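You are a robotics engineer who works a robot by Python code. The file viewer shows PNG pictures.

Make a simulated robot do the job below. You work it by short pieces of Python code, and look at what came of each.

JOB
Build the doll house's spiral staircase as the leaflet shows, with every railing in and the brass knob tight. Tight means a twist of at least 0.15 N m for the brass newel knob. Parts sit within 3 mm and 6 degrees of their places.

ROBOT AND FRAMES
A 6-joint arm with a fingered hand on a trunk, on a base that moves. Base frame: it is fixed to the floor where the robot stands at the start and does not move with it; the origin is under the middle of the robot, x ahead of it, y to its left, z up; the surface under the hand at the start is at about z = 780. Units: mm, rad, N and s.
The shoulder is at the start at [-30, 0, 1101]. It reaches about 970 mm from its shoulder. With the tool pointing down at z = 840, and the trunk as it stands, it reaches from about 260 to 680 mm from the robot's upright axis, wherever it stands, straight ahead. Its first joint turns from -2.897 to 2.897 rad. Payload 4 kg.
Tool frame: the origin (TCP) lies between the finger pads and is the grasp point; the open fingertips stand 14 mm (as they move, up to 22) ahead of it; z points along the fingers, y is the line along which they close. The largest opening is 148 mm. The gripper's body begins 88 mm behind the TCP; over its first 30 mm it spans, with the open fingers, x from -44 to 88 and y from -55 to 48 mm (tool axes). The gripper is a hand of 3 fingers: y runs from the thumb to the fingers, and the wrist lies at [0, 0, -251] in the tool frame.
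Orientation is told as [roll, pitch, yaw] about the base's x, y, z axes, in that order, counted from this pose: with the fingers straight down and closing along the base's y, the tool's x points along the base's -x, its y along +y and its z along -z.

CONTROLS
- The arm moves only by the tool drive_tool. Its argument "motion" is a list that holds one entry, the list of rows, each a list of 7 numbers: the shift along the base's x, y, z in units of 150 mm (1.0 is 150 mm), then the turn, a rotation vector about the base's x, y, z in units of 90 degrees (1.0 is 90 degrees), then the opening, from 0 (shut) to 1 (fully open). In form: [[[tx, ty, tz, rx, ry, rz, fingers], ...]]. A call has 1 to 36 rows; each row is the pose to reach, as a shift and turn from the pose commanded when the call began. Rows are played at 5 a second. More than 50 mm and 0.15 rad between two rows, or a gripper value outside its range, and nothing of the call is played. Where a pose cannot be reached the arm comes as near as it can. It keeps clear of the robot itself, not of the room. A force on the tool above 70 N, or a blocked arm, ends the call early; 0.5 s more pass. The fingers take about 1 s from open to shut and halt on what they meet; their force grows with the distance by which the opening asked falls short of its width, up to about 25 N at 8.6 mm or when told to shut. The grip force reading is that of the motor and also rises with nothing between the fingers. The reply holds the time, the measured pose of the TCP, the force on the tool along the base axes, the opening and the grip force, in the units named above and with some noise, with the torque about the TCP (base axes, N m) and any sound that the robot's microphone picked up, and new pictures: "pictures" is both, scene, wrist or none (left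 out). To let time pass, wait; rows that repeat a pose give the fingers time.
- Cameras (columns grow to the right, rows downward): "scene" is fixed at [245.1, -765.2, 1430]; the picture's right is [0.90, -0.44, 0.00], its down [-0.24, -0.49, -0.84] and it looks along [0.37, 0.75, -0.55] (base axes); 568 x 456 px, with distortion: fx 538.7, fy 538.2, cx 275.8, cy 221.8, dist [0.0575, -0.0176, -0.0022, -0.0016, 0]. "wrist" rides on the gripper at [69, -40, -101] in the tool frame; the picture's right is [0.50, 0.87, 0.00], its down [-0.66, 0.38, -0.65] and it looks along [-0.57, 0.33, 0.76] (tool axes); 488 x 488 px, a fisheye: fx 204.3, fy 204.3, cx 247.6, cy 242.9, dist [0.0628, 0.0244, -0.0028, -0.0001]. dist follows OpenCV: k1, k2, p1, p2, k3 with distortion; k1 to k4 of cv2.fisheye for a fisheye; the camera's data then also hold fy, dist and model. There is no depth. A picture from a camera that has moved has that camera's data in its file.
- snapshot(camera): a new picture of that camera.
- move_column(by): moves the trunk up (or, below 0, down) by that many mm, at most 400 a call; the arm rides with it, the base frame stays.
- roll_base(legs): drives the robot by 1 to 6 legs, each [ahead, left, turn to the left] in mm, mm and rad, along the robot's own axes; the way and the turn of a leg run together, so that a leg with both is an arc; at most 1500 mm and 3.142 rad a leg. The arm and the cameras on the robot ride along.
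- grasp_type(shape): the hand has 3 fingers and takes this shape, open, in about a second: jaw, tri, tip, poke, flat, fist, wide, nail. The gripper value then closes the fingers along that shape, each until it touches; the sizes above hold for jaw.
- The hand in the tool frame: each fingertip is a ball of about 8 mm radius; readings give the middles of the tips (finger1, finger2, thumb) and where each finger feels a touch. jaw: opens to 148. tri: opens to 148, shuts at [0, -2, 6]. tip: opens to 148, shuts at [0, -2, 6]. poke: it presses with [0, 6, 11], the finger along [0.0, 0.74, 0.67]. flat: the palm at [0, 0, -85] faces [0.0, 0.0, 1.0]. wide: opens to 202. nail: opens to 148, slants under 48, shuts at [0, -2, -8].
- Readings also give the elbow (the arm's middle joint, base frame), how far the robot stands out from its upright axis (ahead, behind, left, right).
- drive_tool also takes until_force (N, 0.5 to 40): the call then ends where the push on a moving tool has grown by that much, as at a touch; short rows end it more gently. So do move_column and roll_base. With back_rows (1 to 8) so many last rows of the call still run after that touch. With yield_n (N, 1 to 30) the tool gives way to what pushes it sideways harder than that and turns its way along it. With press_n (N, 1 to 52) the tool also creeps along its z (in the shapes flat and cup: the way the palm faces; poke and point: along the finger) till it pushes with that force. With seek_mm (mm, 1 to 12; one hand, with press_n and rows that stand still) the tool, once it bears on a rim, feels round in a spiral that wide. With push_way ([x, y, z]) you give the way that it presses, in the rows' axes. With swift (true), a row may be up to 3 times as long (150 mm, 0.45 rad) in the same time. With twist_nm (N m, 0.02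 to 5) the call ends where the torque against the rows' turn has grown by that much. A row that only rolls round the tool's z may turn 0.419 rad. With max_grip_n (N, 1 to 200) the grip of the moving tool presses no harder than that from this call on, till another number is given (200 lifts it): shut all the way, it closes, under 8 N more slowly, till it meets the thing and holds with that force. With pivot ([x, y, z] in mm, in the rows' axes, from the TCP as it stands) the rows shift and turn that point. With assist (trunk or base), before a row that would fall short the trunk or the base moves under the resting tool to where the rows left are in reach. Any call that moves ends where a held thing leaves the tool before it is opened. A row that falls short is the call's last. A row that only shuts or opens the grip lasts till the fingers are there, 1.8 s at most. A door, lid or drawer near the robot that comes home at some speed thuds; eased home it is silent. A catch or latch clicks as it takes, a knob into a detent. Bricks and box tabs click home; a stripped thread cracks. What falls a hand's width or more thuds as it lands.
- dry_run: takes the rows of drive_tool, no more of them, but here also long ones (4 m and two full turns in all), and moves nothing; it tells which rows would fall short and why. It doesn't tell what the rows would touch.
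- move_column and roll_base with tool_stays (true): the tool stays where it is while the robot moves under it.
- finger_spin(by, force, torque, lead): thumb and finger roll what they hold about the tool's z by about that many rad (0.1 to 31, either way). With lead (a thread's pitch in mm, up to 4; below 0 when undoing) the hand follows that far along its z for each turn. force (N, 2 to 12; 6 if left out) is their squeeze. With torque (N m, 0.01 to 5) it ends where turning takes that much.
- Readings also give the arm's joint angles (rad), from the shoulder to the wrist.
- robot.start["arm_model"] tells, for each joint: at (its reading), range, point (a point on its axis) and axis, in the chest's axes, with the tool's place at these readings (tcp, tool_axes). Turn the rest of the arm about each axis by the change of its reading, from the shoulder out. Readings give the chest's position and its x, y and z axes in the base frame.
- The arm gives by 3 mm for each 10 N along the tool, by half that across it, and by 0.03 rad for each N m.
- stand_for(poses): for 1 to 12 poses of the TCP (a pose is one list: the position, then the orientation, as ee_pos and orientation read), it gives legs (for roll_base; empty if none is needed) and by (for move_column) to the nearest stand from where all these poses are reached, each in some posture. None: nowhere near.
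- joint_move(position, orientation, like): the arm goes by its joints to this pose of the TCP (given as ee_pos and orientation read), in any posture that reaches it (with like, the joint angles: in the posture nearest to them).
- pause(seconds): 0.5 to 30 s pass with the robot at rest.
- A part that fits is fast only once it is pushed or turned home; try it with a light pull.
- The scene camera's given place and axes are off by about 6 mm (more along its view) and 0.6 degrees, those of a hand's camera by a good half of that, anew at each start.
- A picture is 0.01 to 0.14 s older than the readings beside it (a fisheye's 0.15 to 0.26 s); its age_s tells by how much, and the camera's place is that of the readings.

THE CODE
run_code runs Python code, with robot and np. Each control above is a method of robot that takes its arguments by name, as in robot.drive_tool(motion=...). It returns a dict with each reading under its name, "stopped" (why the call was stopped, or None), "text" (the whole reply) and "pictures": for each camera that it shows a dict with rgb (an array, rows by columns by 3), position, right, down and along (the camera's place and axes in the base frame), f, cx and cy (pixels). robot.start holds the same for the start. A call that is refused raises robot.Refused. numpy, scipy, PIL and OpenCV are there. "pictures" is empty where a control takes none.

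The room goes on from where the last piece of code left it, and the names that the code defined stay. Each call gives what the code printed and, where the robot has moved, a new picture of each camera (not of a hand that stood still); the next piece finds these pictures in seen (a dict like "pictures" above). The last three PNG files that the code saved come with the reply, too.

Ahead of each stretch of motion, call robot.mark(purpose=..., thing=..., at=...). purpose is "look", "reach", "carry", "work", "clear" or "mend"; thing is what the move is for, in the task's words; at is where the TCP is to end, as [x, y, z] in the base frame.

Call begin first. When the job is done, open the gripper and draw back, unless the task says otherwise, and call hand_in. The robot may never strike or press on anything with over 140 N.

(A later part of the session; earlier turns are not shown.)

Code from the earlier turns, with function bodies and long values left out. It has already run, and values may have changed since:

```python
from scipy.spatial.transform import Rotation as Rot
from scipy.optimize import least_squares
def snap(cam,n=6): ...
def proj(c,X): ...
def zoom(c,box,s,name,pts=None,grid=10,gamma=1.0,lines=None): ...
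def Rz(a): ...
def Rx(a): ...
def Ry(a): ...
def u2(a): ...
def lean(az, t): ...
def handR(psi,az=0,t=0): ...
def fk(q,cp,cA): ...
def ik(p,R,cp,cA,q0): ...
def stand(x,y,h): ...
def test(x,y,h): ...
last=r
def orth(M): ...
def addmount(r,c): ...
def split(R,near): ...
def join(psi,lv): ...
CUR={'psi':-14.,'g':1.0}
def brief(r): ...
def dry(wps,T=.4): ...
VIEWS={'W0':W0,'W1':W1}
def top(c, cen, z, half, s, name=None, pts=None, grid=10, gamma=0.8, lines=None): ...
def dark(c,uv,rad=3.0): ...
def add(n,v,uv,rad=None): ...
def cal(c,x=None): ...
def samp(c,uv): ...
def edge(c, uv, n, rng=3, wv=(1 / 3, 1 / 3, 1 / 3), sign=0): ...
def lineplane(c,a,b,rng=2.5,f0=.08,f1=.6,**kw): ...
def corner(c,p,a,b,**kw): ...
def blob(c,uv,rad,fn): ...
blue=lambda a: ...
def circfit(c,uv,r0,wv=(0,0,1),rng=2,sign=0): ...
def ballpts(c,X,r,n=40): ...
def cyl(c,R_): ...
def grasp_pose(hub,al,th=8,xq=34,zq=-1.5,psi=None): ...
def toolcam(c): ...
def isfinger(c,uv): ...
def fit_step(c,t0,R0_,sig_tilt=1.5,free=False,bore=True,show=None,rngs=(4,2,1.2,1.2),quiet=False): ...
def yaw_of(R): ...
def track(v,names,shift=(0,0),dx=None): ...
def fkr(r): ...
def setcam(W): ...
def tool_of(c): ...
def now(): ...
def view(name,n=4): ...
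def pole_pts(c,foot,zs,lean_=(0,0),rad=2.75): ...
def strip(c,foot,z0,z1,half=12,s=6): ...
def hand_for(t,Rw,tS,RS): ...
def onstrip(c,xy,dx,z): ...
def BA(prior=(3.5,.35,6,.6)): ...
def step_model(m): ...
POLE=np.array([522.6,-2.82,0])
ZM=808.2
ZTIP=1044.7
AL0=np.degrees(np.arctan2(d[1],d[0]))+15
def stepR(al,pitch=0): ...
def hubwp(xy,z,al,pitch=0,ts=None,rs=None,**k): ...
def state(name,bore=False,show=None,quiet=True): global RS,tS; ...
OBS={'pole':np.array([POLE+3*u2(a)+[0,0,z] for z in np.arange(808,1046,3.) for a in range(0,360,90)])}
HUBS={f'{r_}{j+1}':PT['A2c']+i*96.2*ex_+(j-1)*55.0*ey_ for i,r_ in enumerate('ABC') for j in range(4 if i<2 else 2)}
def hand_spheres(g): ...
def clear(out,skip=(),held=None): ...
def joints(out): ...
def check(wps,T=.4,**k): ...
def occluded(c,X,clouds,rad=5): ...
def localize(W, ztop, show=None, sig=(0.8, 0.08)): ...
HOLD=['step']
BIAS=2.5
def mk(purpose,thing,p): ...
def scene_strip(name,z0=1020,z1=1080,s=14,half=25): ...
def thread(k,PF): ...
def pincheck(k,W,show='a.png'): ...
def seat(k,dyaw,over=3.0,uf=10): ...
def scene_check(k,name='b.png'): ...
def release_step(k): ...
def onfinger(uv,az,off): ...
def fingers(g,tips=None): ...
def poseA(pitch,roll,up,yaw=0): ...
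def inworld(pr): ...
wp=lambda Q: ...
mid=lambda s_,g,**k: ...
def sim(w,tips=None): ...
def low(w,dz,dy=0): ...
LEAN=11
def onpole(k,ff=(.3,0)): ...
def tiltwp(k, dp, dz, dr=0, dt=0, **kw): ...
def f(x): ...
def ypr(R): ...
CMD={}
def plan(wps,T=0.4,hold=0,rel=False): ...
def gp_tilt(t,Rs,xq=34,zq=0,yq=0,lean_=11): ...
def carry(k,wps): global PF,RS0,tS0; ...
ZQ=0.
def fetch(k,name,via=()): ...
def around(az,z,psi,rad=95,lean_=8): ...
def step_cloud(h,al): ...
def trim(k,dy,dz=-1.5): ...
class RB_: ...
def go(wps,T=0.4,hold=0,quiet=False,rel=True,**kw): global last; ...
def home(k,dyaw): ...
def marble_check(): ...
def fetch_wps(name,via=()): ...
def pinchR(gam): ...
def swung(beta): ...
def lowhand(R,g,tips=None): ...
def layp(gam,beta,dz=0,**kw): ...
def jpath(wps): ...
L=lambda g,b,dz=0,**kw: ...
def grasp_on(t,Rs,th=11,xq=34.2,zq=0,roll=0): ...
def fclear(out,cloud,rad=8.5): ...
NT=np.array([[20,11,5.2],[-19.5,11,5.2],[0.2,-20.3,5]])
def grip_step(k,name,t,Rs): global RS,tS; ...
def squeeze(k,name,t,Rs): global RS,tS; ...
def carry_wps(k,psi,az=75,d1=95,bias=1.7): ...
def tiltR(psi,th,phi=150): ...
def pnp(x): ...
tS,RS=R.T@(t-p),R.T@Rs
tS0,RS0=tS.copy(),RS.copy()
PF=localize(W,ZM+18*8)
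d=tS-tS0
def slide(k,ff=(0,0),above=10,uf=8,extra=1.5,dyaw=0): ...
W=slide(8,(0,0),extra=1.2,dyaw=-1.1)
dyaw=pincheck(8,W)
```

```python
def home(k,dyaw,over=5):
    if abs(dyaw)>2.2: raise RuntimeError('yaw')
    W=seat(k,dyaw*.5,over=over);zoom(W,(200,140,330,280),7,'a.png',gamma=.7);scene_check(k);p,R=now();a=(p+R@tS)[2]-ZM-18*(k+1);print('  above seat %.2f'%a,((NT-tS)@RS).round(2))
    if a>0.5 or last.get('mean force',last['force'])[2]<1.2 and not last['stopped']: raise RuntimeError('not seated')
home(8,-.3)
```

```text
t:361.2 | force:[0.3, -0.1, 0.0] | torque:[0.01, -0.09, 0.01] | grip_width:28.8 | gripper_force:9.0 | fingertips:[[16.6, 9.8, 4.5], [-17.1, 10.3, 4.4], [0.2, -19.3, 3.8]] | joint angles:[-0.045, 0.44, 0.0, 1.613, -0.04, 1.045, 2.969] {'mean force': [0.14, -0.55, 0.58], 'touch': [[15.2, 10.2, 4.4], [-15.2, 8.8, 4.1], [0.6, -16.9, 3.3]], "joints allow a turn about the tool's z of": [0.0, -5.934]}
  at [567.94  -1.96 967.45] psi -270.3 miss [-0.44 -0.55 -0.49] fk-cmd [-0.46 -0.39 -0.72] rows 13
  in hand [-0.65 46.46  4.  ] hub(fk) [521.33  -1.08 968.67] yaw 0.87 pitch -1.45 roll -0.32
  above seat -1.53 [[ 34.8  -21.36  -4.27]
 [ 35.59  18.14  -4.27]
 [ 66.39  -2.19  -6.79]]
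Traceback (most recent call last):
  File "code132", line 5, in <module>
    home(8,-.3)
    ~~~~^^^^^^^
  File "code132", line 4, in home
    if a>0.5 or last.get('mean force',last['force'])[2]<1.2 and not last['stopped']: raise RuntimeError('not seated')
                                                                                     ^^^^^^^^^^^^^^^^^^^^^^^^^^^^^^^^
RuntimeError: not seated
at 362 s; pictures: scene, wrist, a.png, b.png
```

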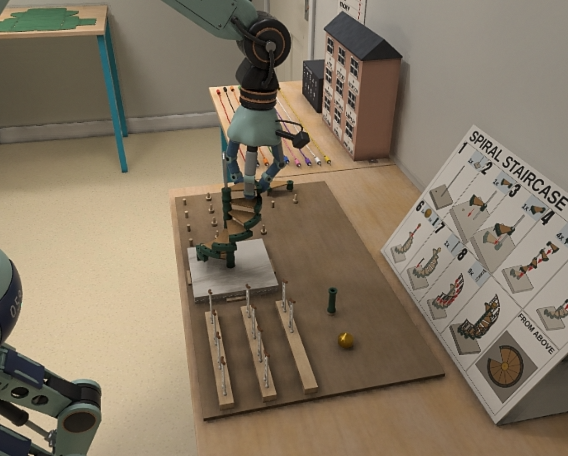

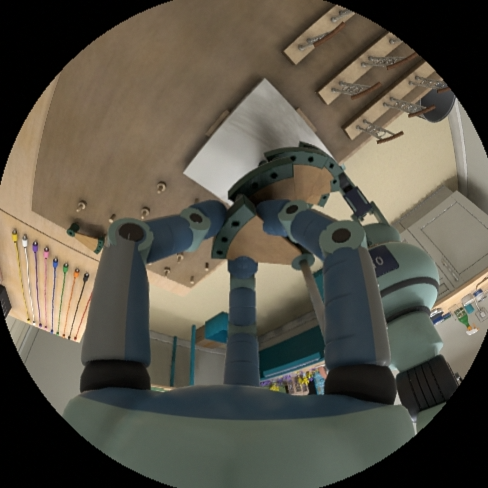

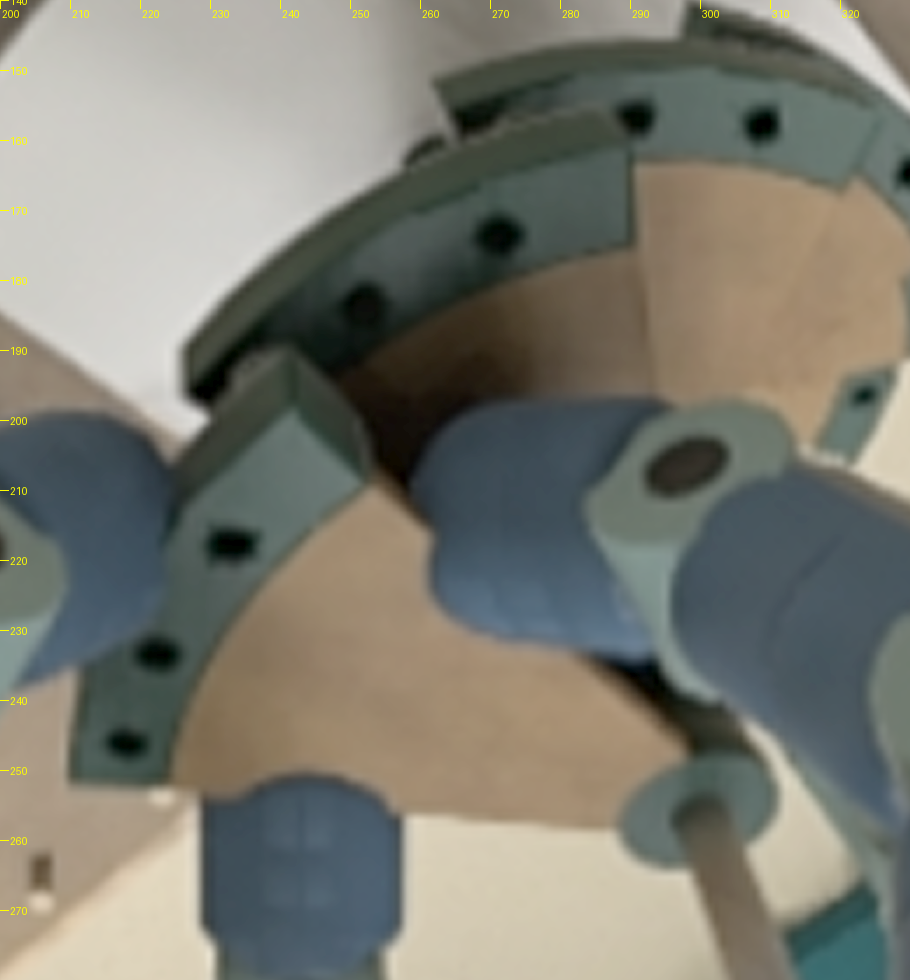

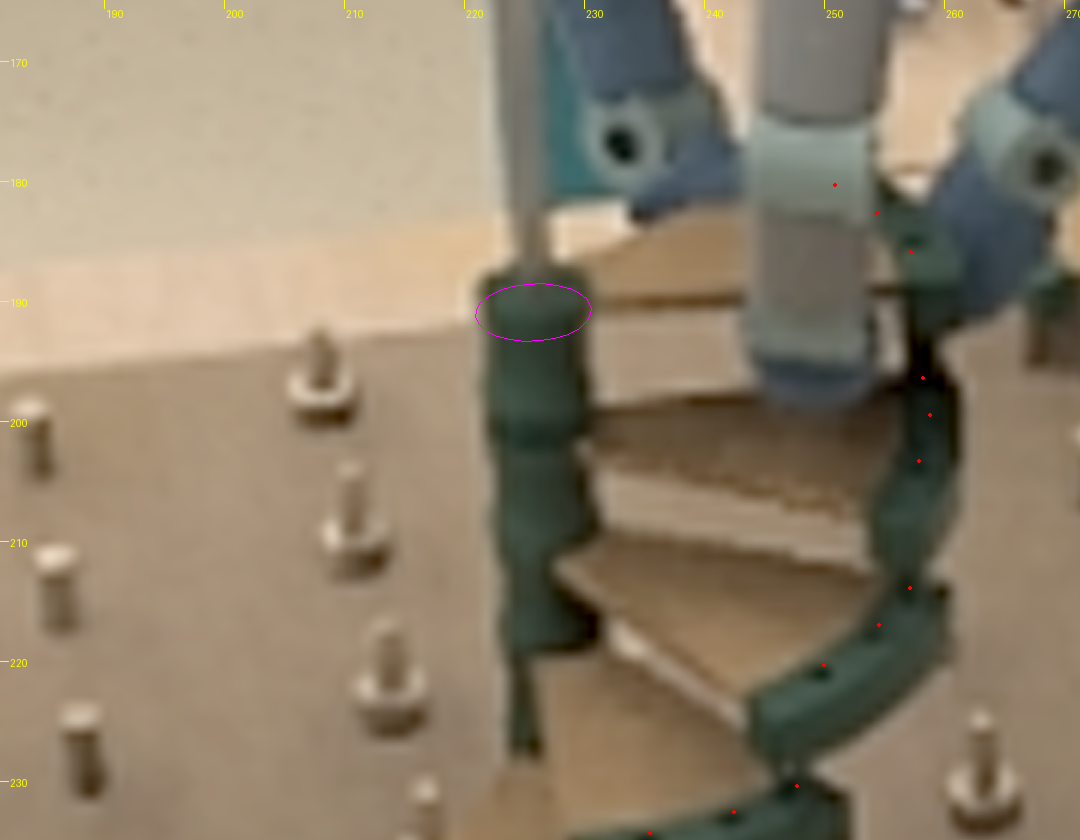

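```python
p,R=now();CUR['g']=26/148
mk('clear','ninth step of the staircase',p+[0,0,4])
go([dict(g=46,t=.5),dict(p=p+[0,0,4],t=.2)],T=.2,hold=2,quiet=True)
W=state('Y8');p,R=now();print('above seat',(p+R@tS)[2]-ZM-18*9);zoom(W,(200,140,330,280),7,'a.png',gamma=.7);scene_check(8)
```

```text
at [567.22  -1.91 972.95] psi -270.3 miss [-0.71  0.05  1.5 ] fk-cmd [-1.08 -0.26  0.92] rows 7
  in hand [-0.31 45.33  8.05] hub(fk) [521.27  -1.38 970.01] yaw 0.58 pitch -0.96 roll -0.31
above seat -0.18750016235344447
at 364 s; pictures: scene, wrist, a.png, b.png
```

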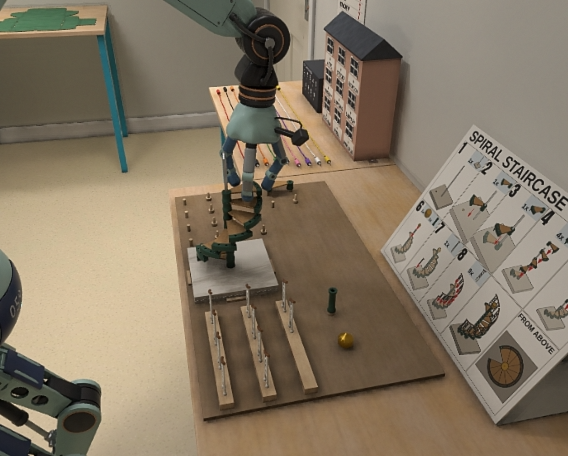

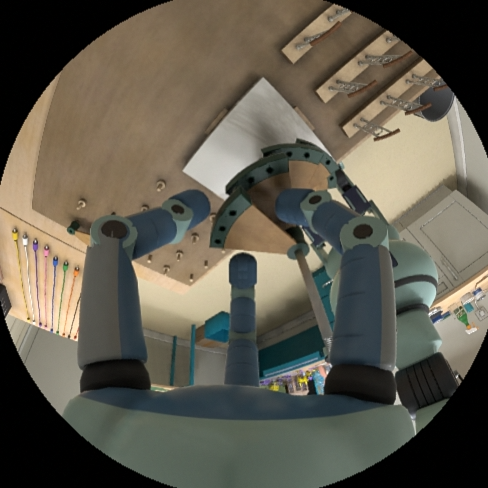

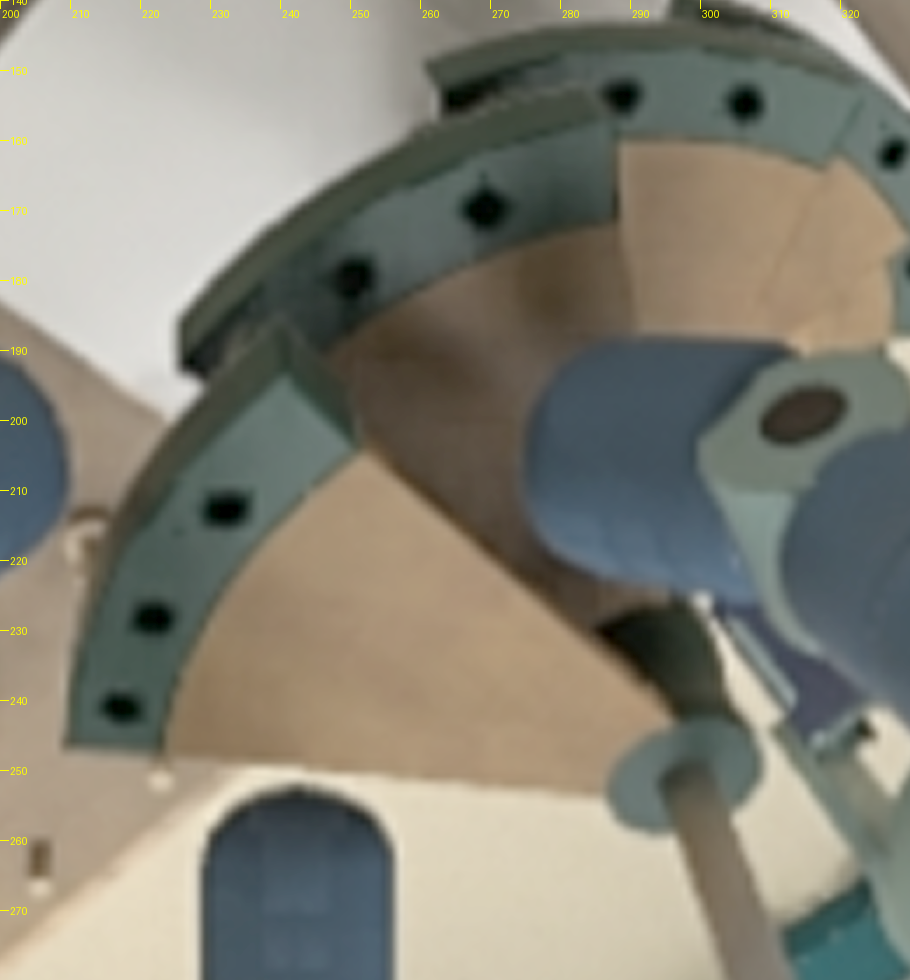

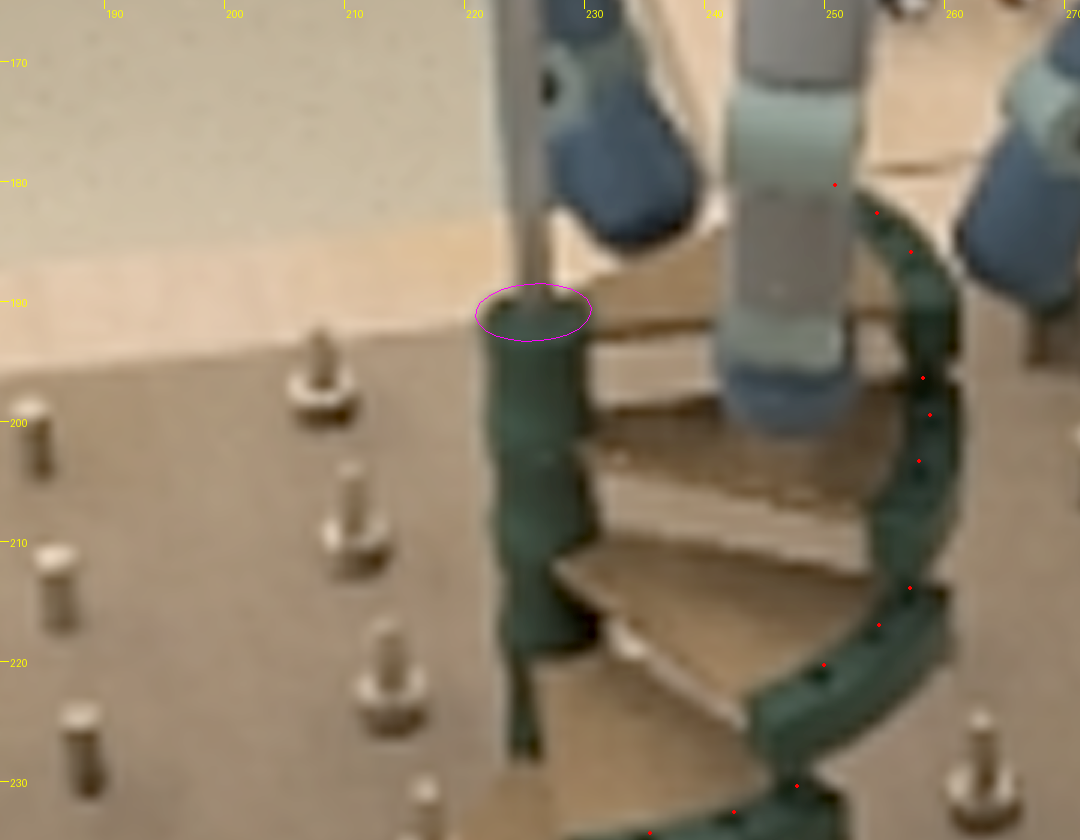

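```python
HOLD[0]=None;OBS['s8']=step_cloud(POLE+[0,0,ZM+18*9],AL0+240)
def grip_step(k,name,t,Rs):
    global tS,RS
    pg,Rg=grasp_pose(t,yaw_of(Rs),LEAN,34.2,ZQ-.9)
    go([dict(p=.5*(pg+pg+CUR['p']-CMD['p']),R=Rg,v=50)],until_force=8,quiet=True,hold=2)
    for it in range(3):
        if last['stopped']: raise RuntimeError('stopped')
        W=view(f'Q{k}');t,Rs=fit_step(cal(W),t,Rs,sig_tilt=.3,quiet=True);p,R=now();h=R.T@(t-p)
        pre=((p+R@[0,11,6]-t)@Rs)[2];print('  before closing: hub',h,'tips over tread %.2f'%pre)
        if -1.6<pre<-.5 and 45.2<h[1]<48.6 and abs(h[0])<2: break
        if it==2: raise RuntimeError('pose')
        pg,Rg=grasp_pose(t,yaw_of(Rs),LEAN,34.2,ZQ-1);go([dict(p=p+.6*(pg-p),t=.2)],T=.01,hold=2,quiet=True)
    go([dict(g=36,t=.2),dict(g=36,t=.2),dict(g=0)],T=.01,hold=2,max_grip_n=9);p,R=now();tS,RS=R.T@(t+[0,0,1]-p),R.T@Rs;OBS.pop(name,None)
    state(f'G{k}',bore=True);tp=(NT-tS)@RS;print('  tips',tp.round(2).tolist())
    if not(28<last['grip_width']<36.5 and -1.8<tp[:2,2].mean()<-.1 and tp[:2,2].max()<0.3 and abs(tS[0])<2.5): raise RuntimeError('bad grip')
p,R=now()
via=[dict(p=p+[4,0,22]),around(18,1010,-245,105),around(36,975,-175,210),around(47,915,-118,285)]
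wps,pg=fetch_wps('C2',via);wps[0]['v']=70;check(wps);print(pg)
```

```text
rows 36 {'C2': (10.4, 35.0), 's7': (10.7, 0.0), 's8': (5.4, 0.0)} J5 -0.24..-0.04 J6min 0.72 J7 0.61..2.96 J4min 0.86 err 0.0 maxdq 0.15
[720.92 241.08 818.39]
at 364 s; pictures: none, as the robot has not moved
```

```python
for w in wps[1:-1]: w['w']=.63
rows,out=plan(wps);print(len(rows),clear(out))
mk('reach','tenth step of the staircase',pg);go(wps,hold=2,quiet=True,rel=False)
W=view('P9');t,Rs=fit_step(cal(W),HUBS['C2'],Rz(166.5),sig_tilt=.3)
if np.linalg.norm(t-HUBS['C2'])>4 or abs(yaw_of(Rs)-166.5)>2: raise RuntimeError('fit')
grip_step(9,'C2',t,Rs);HOLD[0]='step'
k=9;al=AL0+270;wps=carry_wps(9,-239,42);wps[-1]=hubwp(np.array([521.2,-1.3]),ZTIP+23,al-.3,1.7,v=50);check(wps,held=step_cloud(np.zeros(3),0)@RS.T+tS)
```

```text
32 {'C2': (10.4, 31.0), 's7': (10.8, 0.0), 's8': (5.4, 0.0)}
  at [720.78 240.09 835.48] psi -103.8 miss [-0.15 -0.99  0.09] fk-cmd [-0.15 -0.99  0.09] rows 34
step fit d [ 0.9  -1.07 -0.64 -0.35  0.04  0.24] sd [0.12 0.18 0.2  0.26 0.19 0.13] n 51 rms 0.13 holes [ 0.01 -0.02  0.07  0.05  0.1  -0.06 -0.11 -0.12] {}
  at [720.7  239.75 816.51] psi -103.2 miss [-0.83  0.29 -0.38] fk-cmd [-0.95 -0.5  -0.3 ] rows 6
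  before closing: hub [ 0.93 47.58 11.69] tips over tread -1.32
t:374.8 | force:[1.8, -0.2, -0.4] | torque:[0.0, 0.01, 0.01] | grip_width:35.8 | gripper_force:9.3 | fingertips:[[20.6, 11.4, 5.3], [-21.0, 11.6, 5.1], [0.8, -21.7, 4.0]] | joint angles:[-0.475, 0.894, 0.0, 1.26, -0.239, 0.693, 0.621] {'mean force': [0.93, -0.1, -0.02], 'touch': [[14.9, 9.5, 5.0], [-15.9, 9.9, 3.4], [-0.1, -14.7, 5.1]], "joints allow a turn about the tool's z of": [2.269, -3.491]}
  at [720.87 239.76 816.45] psi -103.1 miss [ 0.17  0.01 -0.07] fk-cmd [-0.59 -0.39 -0.31] rows 6
  in hand [ 0.69 46.91 10.99] hub(fk) [767.91 229.49 814.51] yaw 170.18 pitch 0.10 roll -0.37
  tips [[35.18, -21.37, -1.3], [37.46, 18.06, -1.05], [67.04, -3.34, -6.95]]
rows 26 {'pole': (6.2, 25.0)} J5 -0.24..-0.11 J6min 0.69 J7 0.62..2.58 J4min 1.26 err 0.0 maxdq 0.11
at 375 s; pictures: scene, wrist
```

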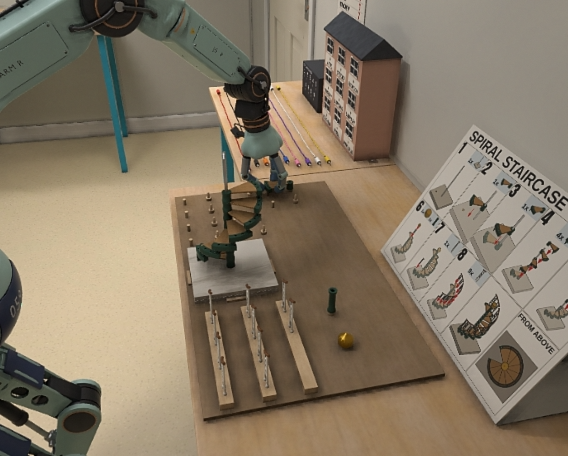

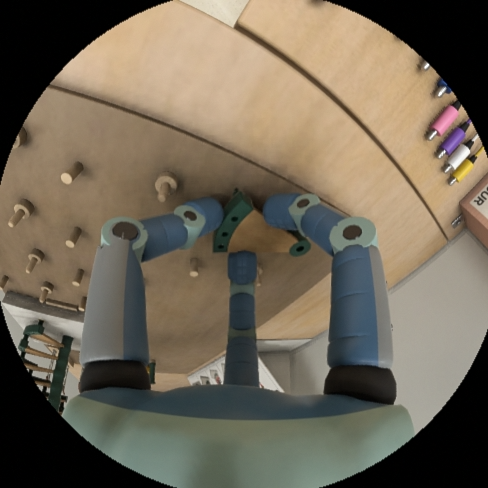

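```python
carry(9,wps);print(((NT-tS)@RS).round(2))
```

```text
26 {'pole': (6.2, 25.0)} J5 -0.24..-0.11 J6min 0.69 J7 0.62..2.58 J4min 1.26 err 0.0 maxdq 0.11
t:380.4 | force:[0.1, -0.8, 0.6] | torque:[0.03, -0.01, -0.02] | grip_width:35.9 | gripper_force:9.2 | fingertips:[[20.6, 11.4, 5.3], [-21.0, 11.6, 5.1], [0.3, -22.3, 4.0]] | joint angles:[-0.126, 0.326, 0.0, 1.487, -0.105, 1.318, 2.566] {'mean force': [0.01, -0.01, -0.41], 'touch': [[15.8, 10.0, 4.5], [-15.7, 10.3, 4.7], [0.0, -15.9, 5.4]], "joints allow a turn about the tool's z of": [0.349, -5.585]}
  at [ 563.71   22.8  1071.64] psi -241.9 miss [0.53 1.24 0.69] fk-cmd [0.53 1.24 0.69] rows 28
  in hand [-0.14 47.21 10.37] hub(fk) [ 521.03    0.27 1069.  ] yaw 30.82 pitch 0.25 roll 0.08
  tips [[35.1, -22.5, -1.1], [37.0, 19.1, -0.5], [69.5, -3.8, -5.2]]
  pole in fk frame [ 521.14   -1.42 1044.61] n 51 1 x [ 0.36 -1.13 -1.41 -0.08 -0.03 -0.02]
  hub bottom [ 521.09    0.33 1051.  ]
[[ 35.54 -21.89  -1.08]
 [ 37.46  17.56  -0.68]
 [ 67.37  -3.57  -5.85]]
at 380 s; pictures: scene, wrist, a.png, b.png
```

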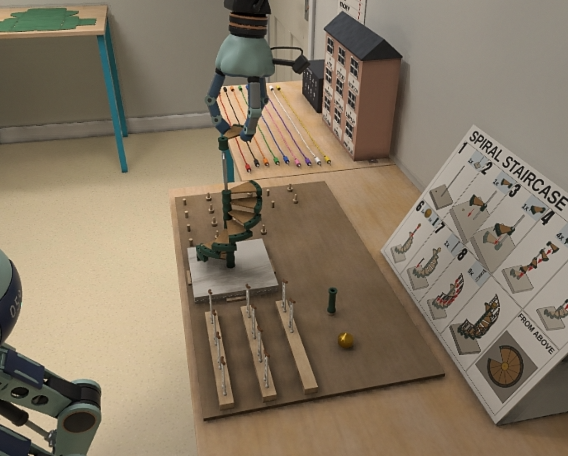

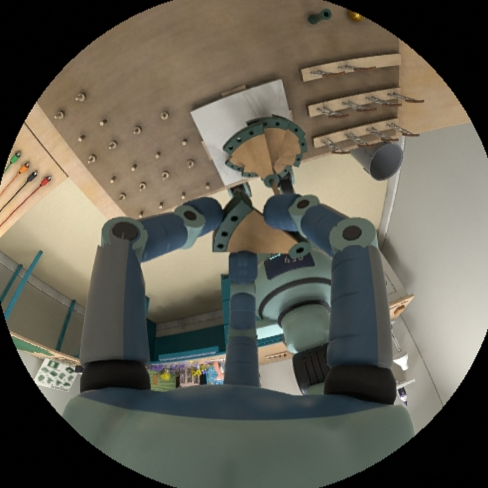

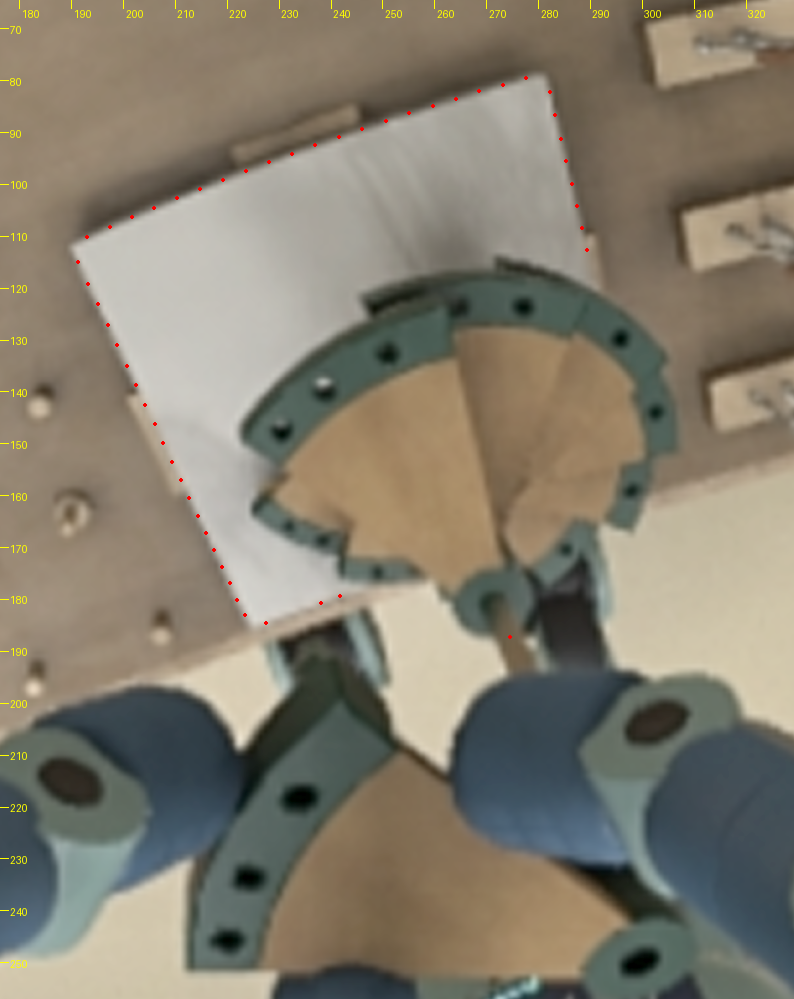

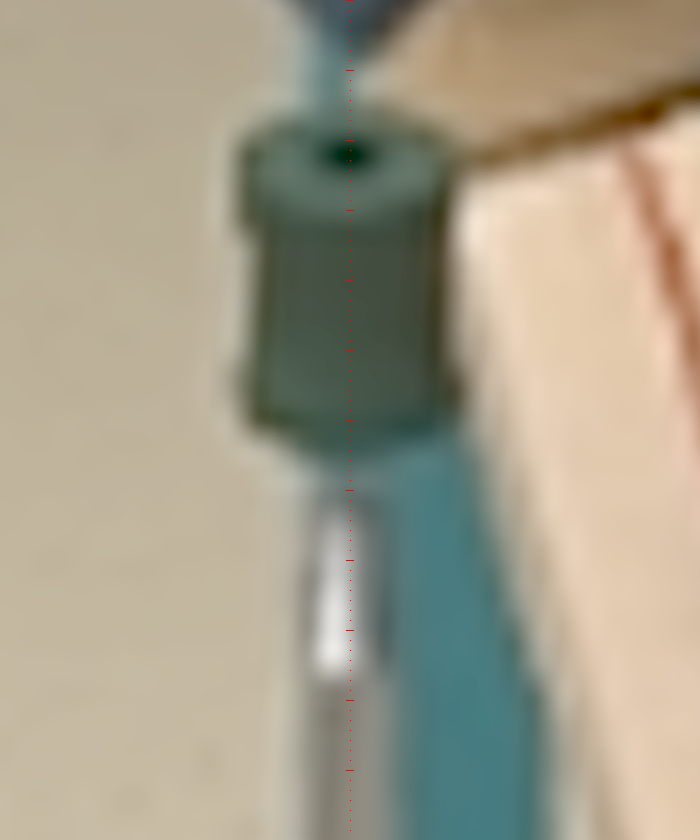

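```python
mk('carry','tenth step of the staircase',hubwp(PF,ZM+18*10,al,BIAS)['p'])
w=tiltwp(9,1.2,-3.8,t=.3);w['p']=w['p']+[-.25,-1.0,0];go([w],T=.2,hold=2,quiet=True)
W=state('T9b',bore=True);tS0,RS0=tS.copy(),RS.copy();PF=localize(W,ZM+18*9);p,R=now();print('  hub bottom',p+R@(tS+RS@[0,0,-18]));scene_strip('b.png')
```

```text
at [ 562.55   20.26 1068.29] psi -241.9 miss [-0.7  -1.4  -0.55] fk-cmd [-0.28 -0.41 -0.  ] rows 5
  in hand [-0.18 47.24 10.35] hub(fk) [ 519.87   -2.22 1064.88] yaw 30.82 pitch 1.10 roll -0.14
  pole in fk frame [ 520.05   -1.85 1043.33] n 49 3 x [-0.28 -0.7  -2.91 -0.05  0.02  0.04]
  hub bottom [ 520.19   -2.08 1046.89]
at 382 s; pictures: scene, wrist, b.png
```

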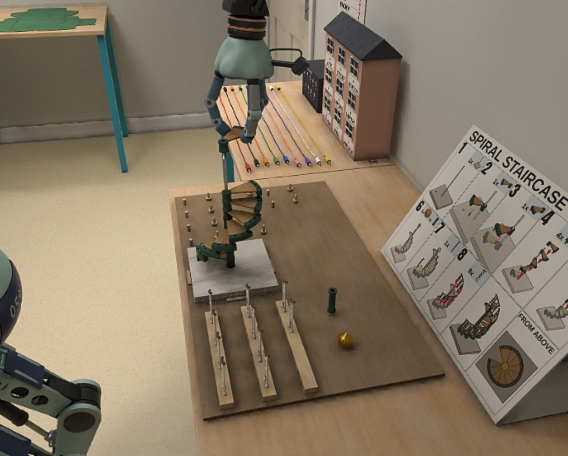

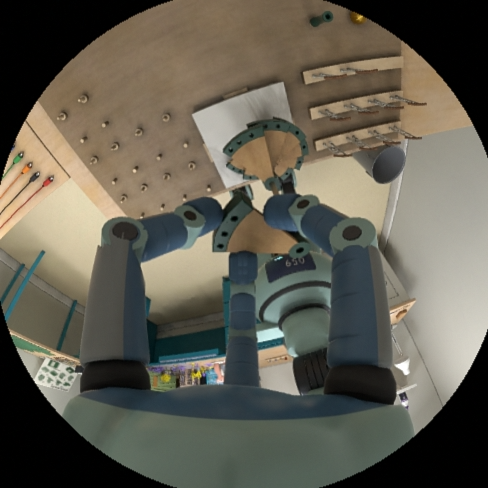

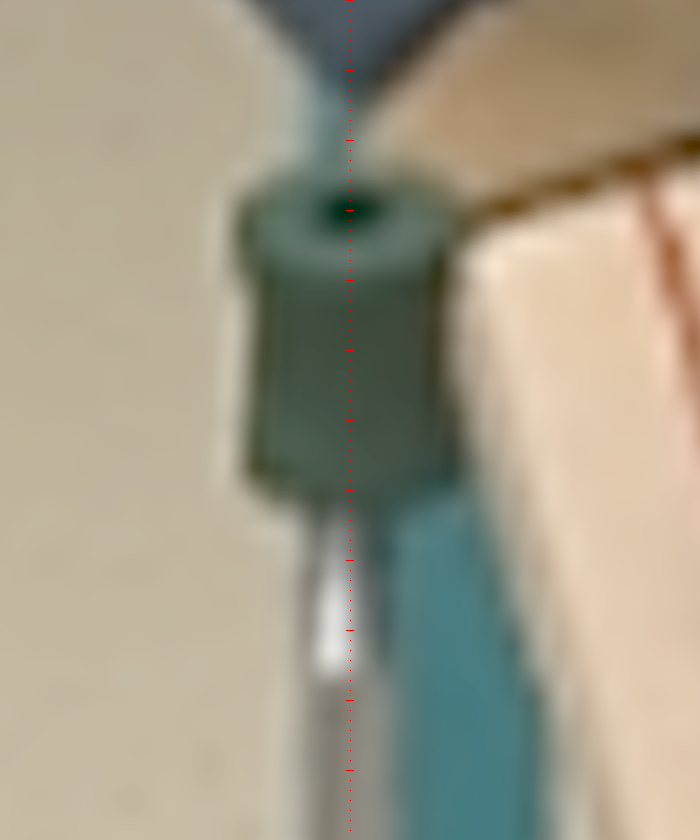

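```python
go([tiltwp(9,.3,-6.4,0,0.1,v=12)],T=.2,hold=2,until_force=3)
W=state('U9');d=tS-tS0;print(d,((NT-tS)@RS).round(2))
if last['stopped'] or np.linalg.norm(d)>1.3: scene_strip('b.png');raise RuntimeError('thread')
go([tiltwp(9,.3,-5,np.clip(-.4*d[1],-.3,.3),np.clip(-.3*d[0],-.3,.3),v=9)],T=.2,hold=2,until_force=3)
W=state('U9b');d=tS-tS0;print(d,((NT-tS)@RS).round(2))
if last['stopped'] or np.linalg.norm(d)>1.8: scene_strip('b.png');raise RuntimeError('thread')
go([tiltwp(9,.5,-16,np.clip(-.4*d[1],-.4,.4),np.clip(-.3*d[0],-.4,.4),v=20)],T=.2,hold=2,until_force=4);W=state('U9c');print(tS-tS0,((NT-tS)@RS).round(2))
```

```text
t:383.2 | force:[-0.3, -0.2, -0.3] | torque:[0.0, -0.06, 0.06] | grip_width:28.2 | gripper_force:7.4 | fingertips:[[12.7, 8.7, 3.2], [-13.6, 8.8, 3.6], [0.1, -19.4, 4.7]] | joint angles:[-0.113, 0.316, 0.0, 1.527, -0.089, 1.267, 2.552] {'mean force': [0.1, -0.18, 0.11], 'touch': [[12.1, 11.7, 10.0], [-15.4, 6.8, 11.6], [0.7, -20.1, 13.4]], "joints allow a turn about the tool's z of": [0.349, -5.411]}
  at [ 562.01   20.72 1062.66] psi -242.0 miss [-0.43  0.4   0.52] fk-cmd [-0.71 -0.01  0.51] rows 6
  in hand [-2.61 48.59 13.67] hub(fk) [ 516.59   -0.36 1055.75] yaw 21.92 pitch -1.74 roll 44.34
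[-2.43  1.36  3.32] [[ 40.47  -8.43  16.96]
 [ 36.28  16.75 -13.19]
 [ 69.33   3.89  -2.71]]
Traceback (most recent call last):
  File "code138", line 3, in <module>
    if last['stopped'] or np.linalg.norm(d)>1.3: scene_strip('b.png');raise RuntimeError('thread')
                                                                      ^^^^^^^^^^^^^^^^^^^^^^^^^^^^
RuntimeError: thread
at 383 s; pictures: scene, wrist, b.png
```

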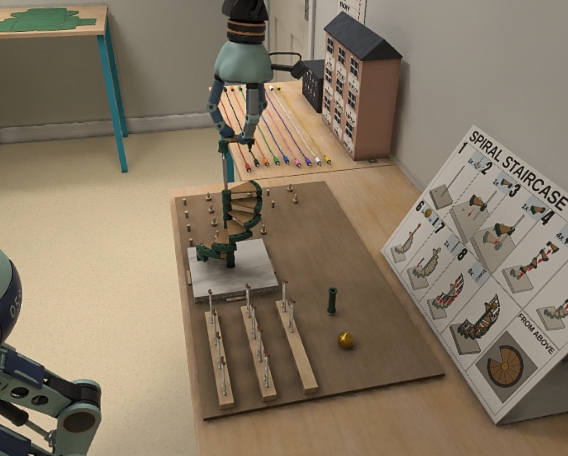

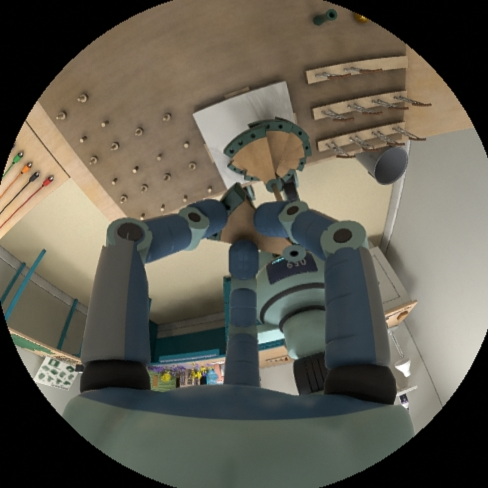

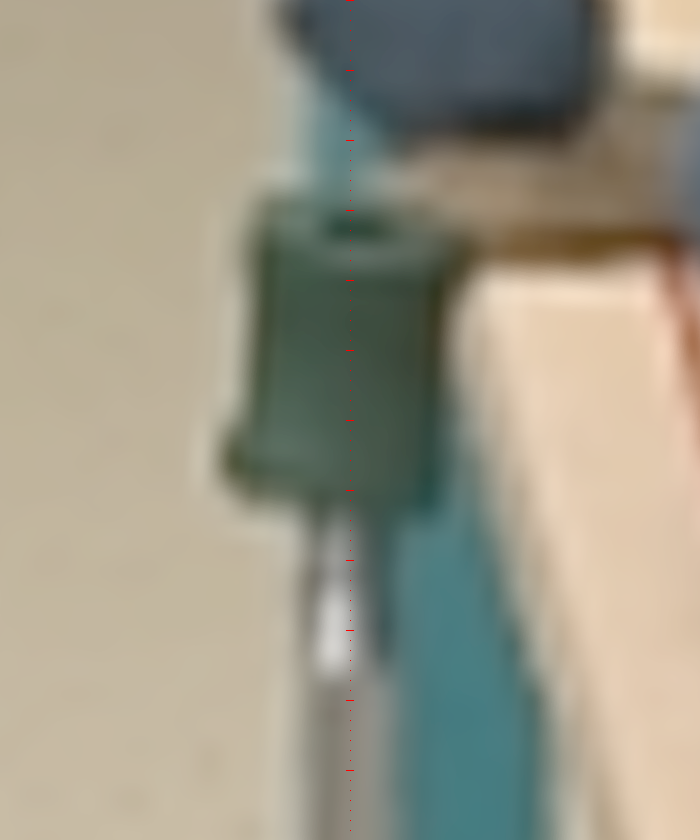

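```python
W=view('M9a',4);zoom(W,(195,165,325,285),8,'a.png',gamma=.6)
S=snap('scene',6);zoom(S,(205,115,275,170),14,'b.png',gamma=.6)
zoom(VIEWS['U9'],(195,165,325,285),8,'c.png',gamma=.6)
```

```text
at 383 s; pictures: a.png, b.png, c.png
```

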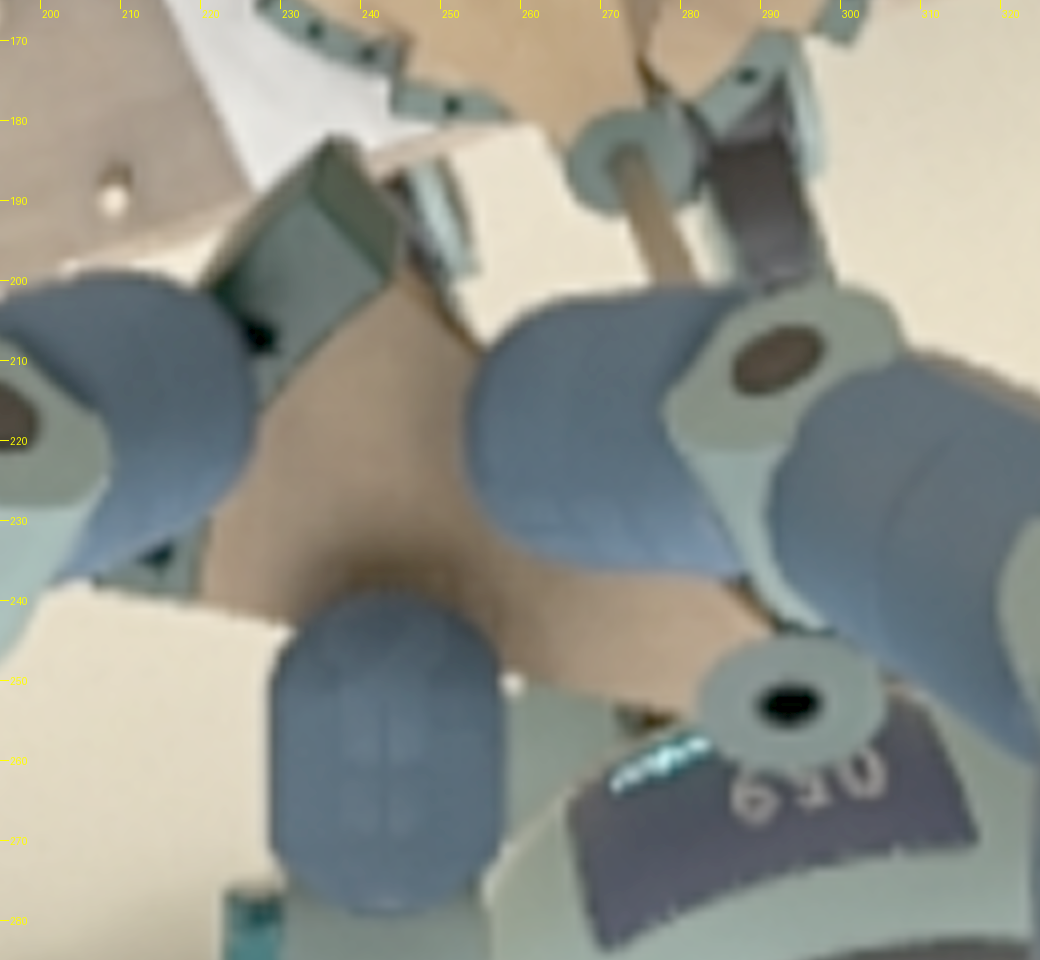

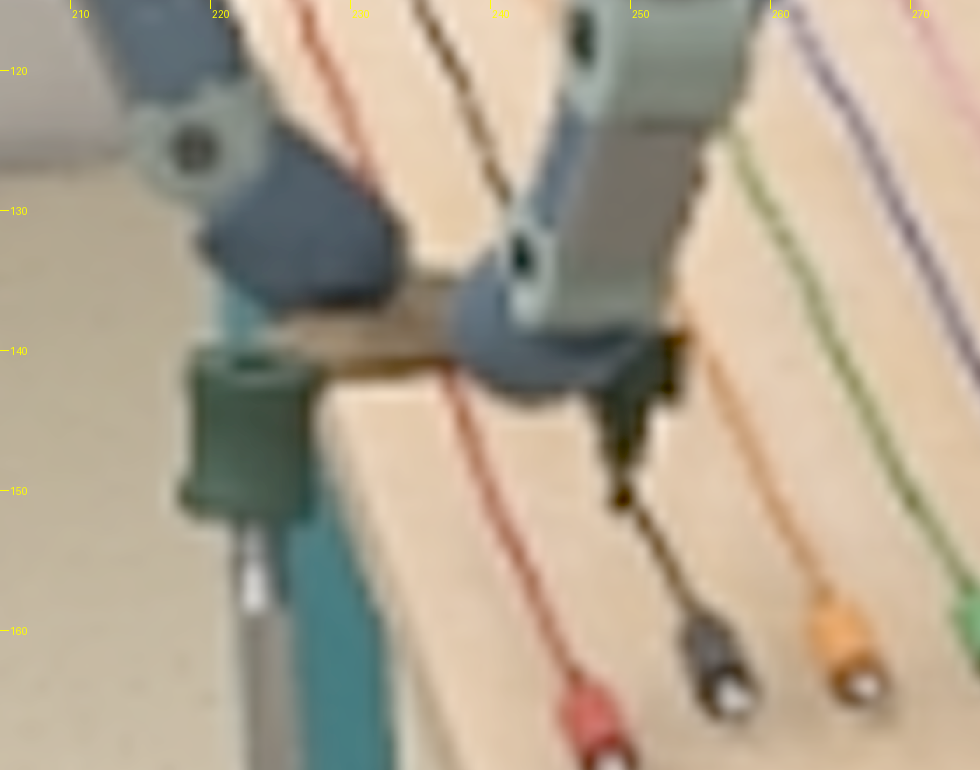

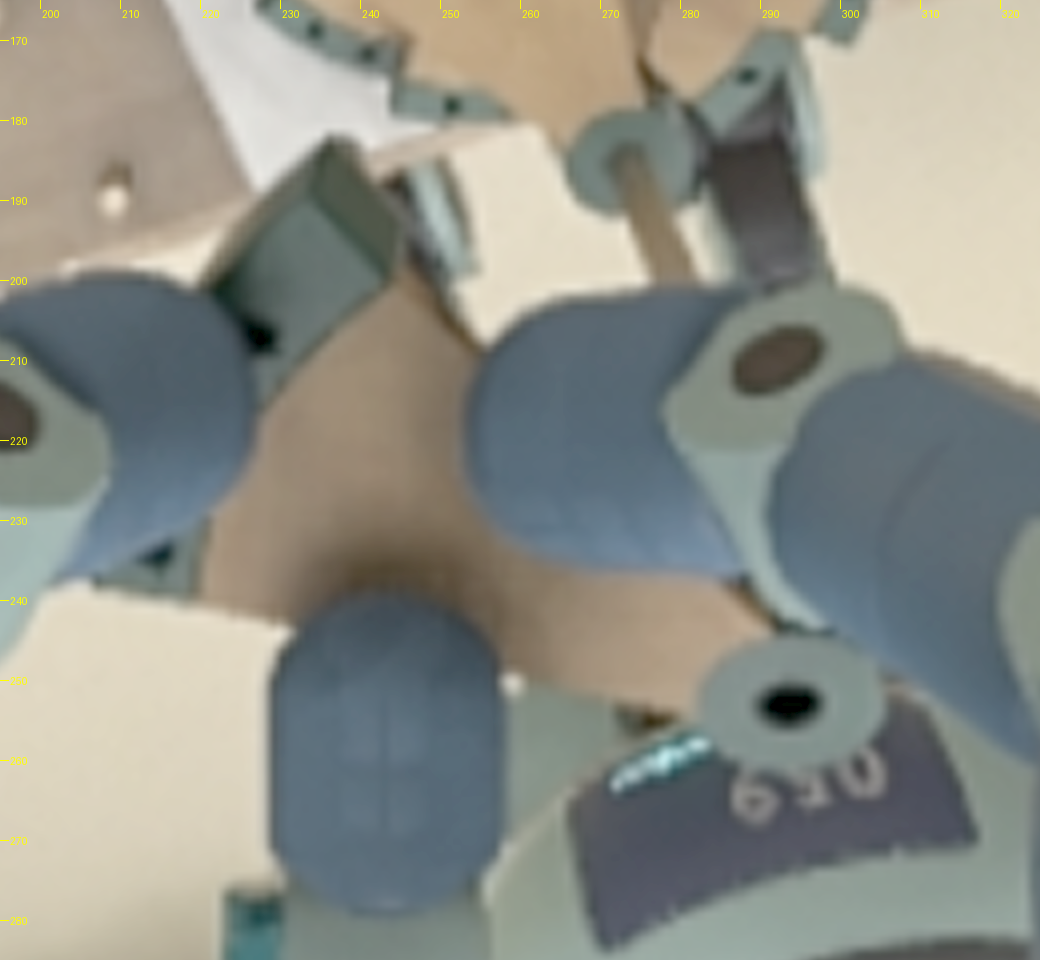

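```python
ct=toolcam(W);cs=cal(S);p,R=now()
Pm=np.array([[0,0,0],56.6*u2(-9),56.6*u2(15.05),61.5*u2(-20),52*u2(-20)])
uvm=np.array([[293.7,253],[227,207],[214.5,234.5],[233,188.5],[243.5,200.5]])
Ps_=np.array([[0,0,0],56.6*u2(-15)+[0,0,-24.5]]);uvs=np.array([[223.3,141.3],[249.5,151.5]])
def pnp(x):
    Rr=Rot.from_rotvec(x[3:6]).as_matrix()
    return np.r_[((proj(ct,x[:3]+Pm@Rr.T)-uvm)*np.array([1,.7,.7,.5,.4])[:,None]).ravel(),.7*(proj(cs,p+(x[:3]+Ps_@Rr.T)@R.T)-uvs-x[6:]).ravel(),x[6:]*1.5]
s=least_squares(pnp,np.r_[tS0,Rot.from_matrix(RS0).as_rotvec(),0,0]);print(s.fun)
tH,RH=s.x[:3],Rot.from_rotvec(s.x[3:6]).as_matrix();Rw=R@RH
print(tH,'world',p+R@tH,'bottom',p+R@(tH+RH@[0,0,-18]),'yaw %.1f pitch %.1f roll %.1f'%(yaw_of(Rw),np.degrees(np.arcsin(Rw[2,0])),np.degrees(np.arcsin(Rw[2,1]))))
t2,R2=fit_step(ct,tH,RH,sig_tilt=3,bore=True,show='a.png',rngs=(2,1.2,1.2));Rw=R@R2
print(t2,'world',p+R@t2,'bottom',p+R@(t2+R2@[0,0,-18]),'yaw %.1f pitch %.1f roll %.1f'%(yaw_of(Rw),np.degrees(np.arcsin(Rw[2,0])),np.degrees(np.arcsin(Rw[2,1]))))
for T_,Q_ in((tH,RH),(t2,R2)):
    print('tips',((np.array(last['fingertips'])-T_)@Q_).round(1).tolist(),'touch',((np.array(last['touch'])-T_)@Q_).round(1).tolist())
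print(PF,localize(W,ZM+18*9))
zoom(S,(205,115,275,170),14,'b.png',gamma=.6,pts=proj(cs,p+(step_cloud(np.zeros(3),0)@R2.T+t2)@R.T))
```

```text
[ 0.38 -0.27 -0.12 -0.14 -0.67 -0.34  0.06  0.42  0.37  0.12 -0.5  -0.43 -0.57 -0.11 -0.5  -0.25]
[-1.52 42.38  6.15] world [ 523.48    1.96 1062.34] bottom [ 520.67   -0.13 1044.69] yaw 29.5 pitch -11.2 roll -1.4
step fit d [-0.61  0.23  0.27  0.5   1.61  0.44] sd [0.16 0.13 0.21 0.87 0.44 0.31] n 32 rms 0.44 holes [ 0.13  0.22  0.    0.   -0.   -0.    0.05  0.  ] {}
[-2.13 42.61  6.42] world [ 522.96    2.39 1062.12] bottom [ 519.64    0.18 1044.57] yaw 29.9 pitch -12.8 roll -0.8
tips [[33.1, -15.2, 4.3], [33.6, 11.1, 5.0], [61.5, -3.2, 5.0]] touch [[30.5, -14.2, -2.6], [36.1, 13.2, -2.8], [62.7, -3.5, -3.7]]
tips [[33.1, -16.0, 5.6], [33.8, 10.3, 6.1], [61.5, -4.3, 7.0]] touch [[30.7, -15.1, -1.4], [36.5, 12.3, -1.6], [63.0, -4.6, -1.6]]
  pole in fk frame [ 521.02   -1.75 1044.19] n 49 5 x [ 0.15 -0.84 -1.7  -0.04  0.    0.05]
[ 520.05   -1.85 1043.33] [ 521.02   -1.75 1044.19]
at 383 s; pictures: a.png, b.png
```

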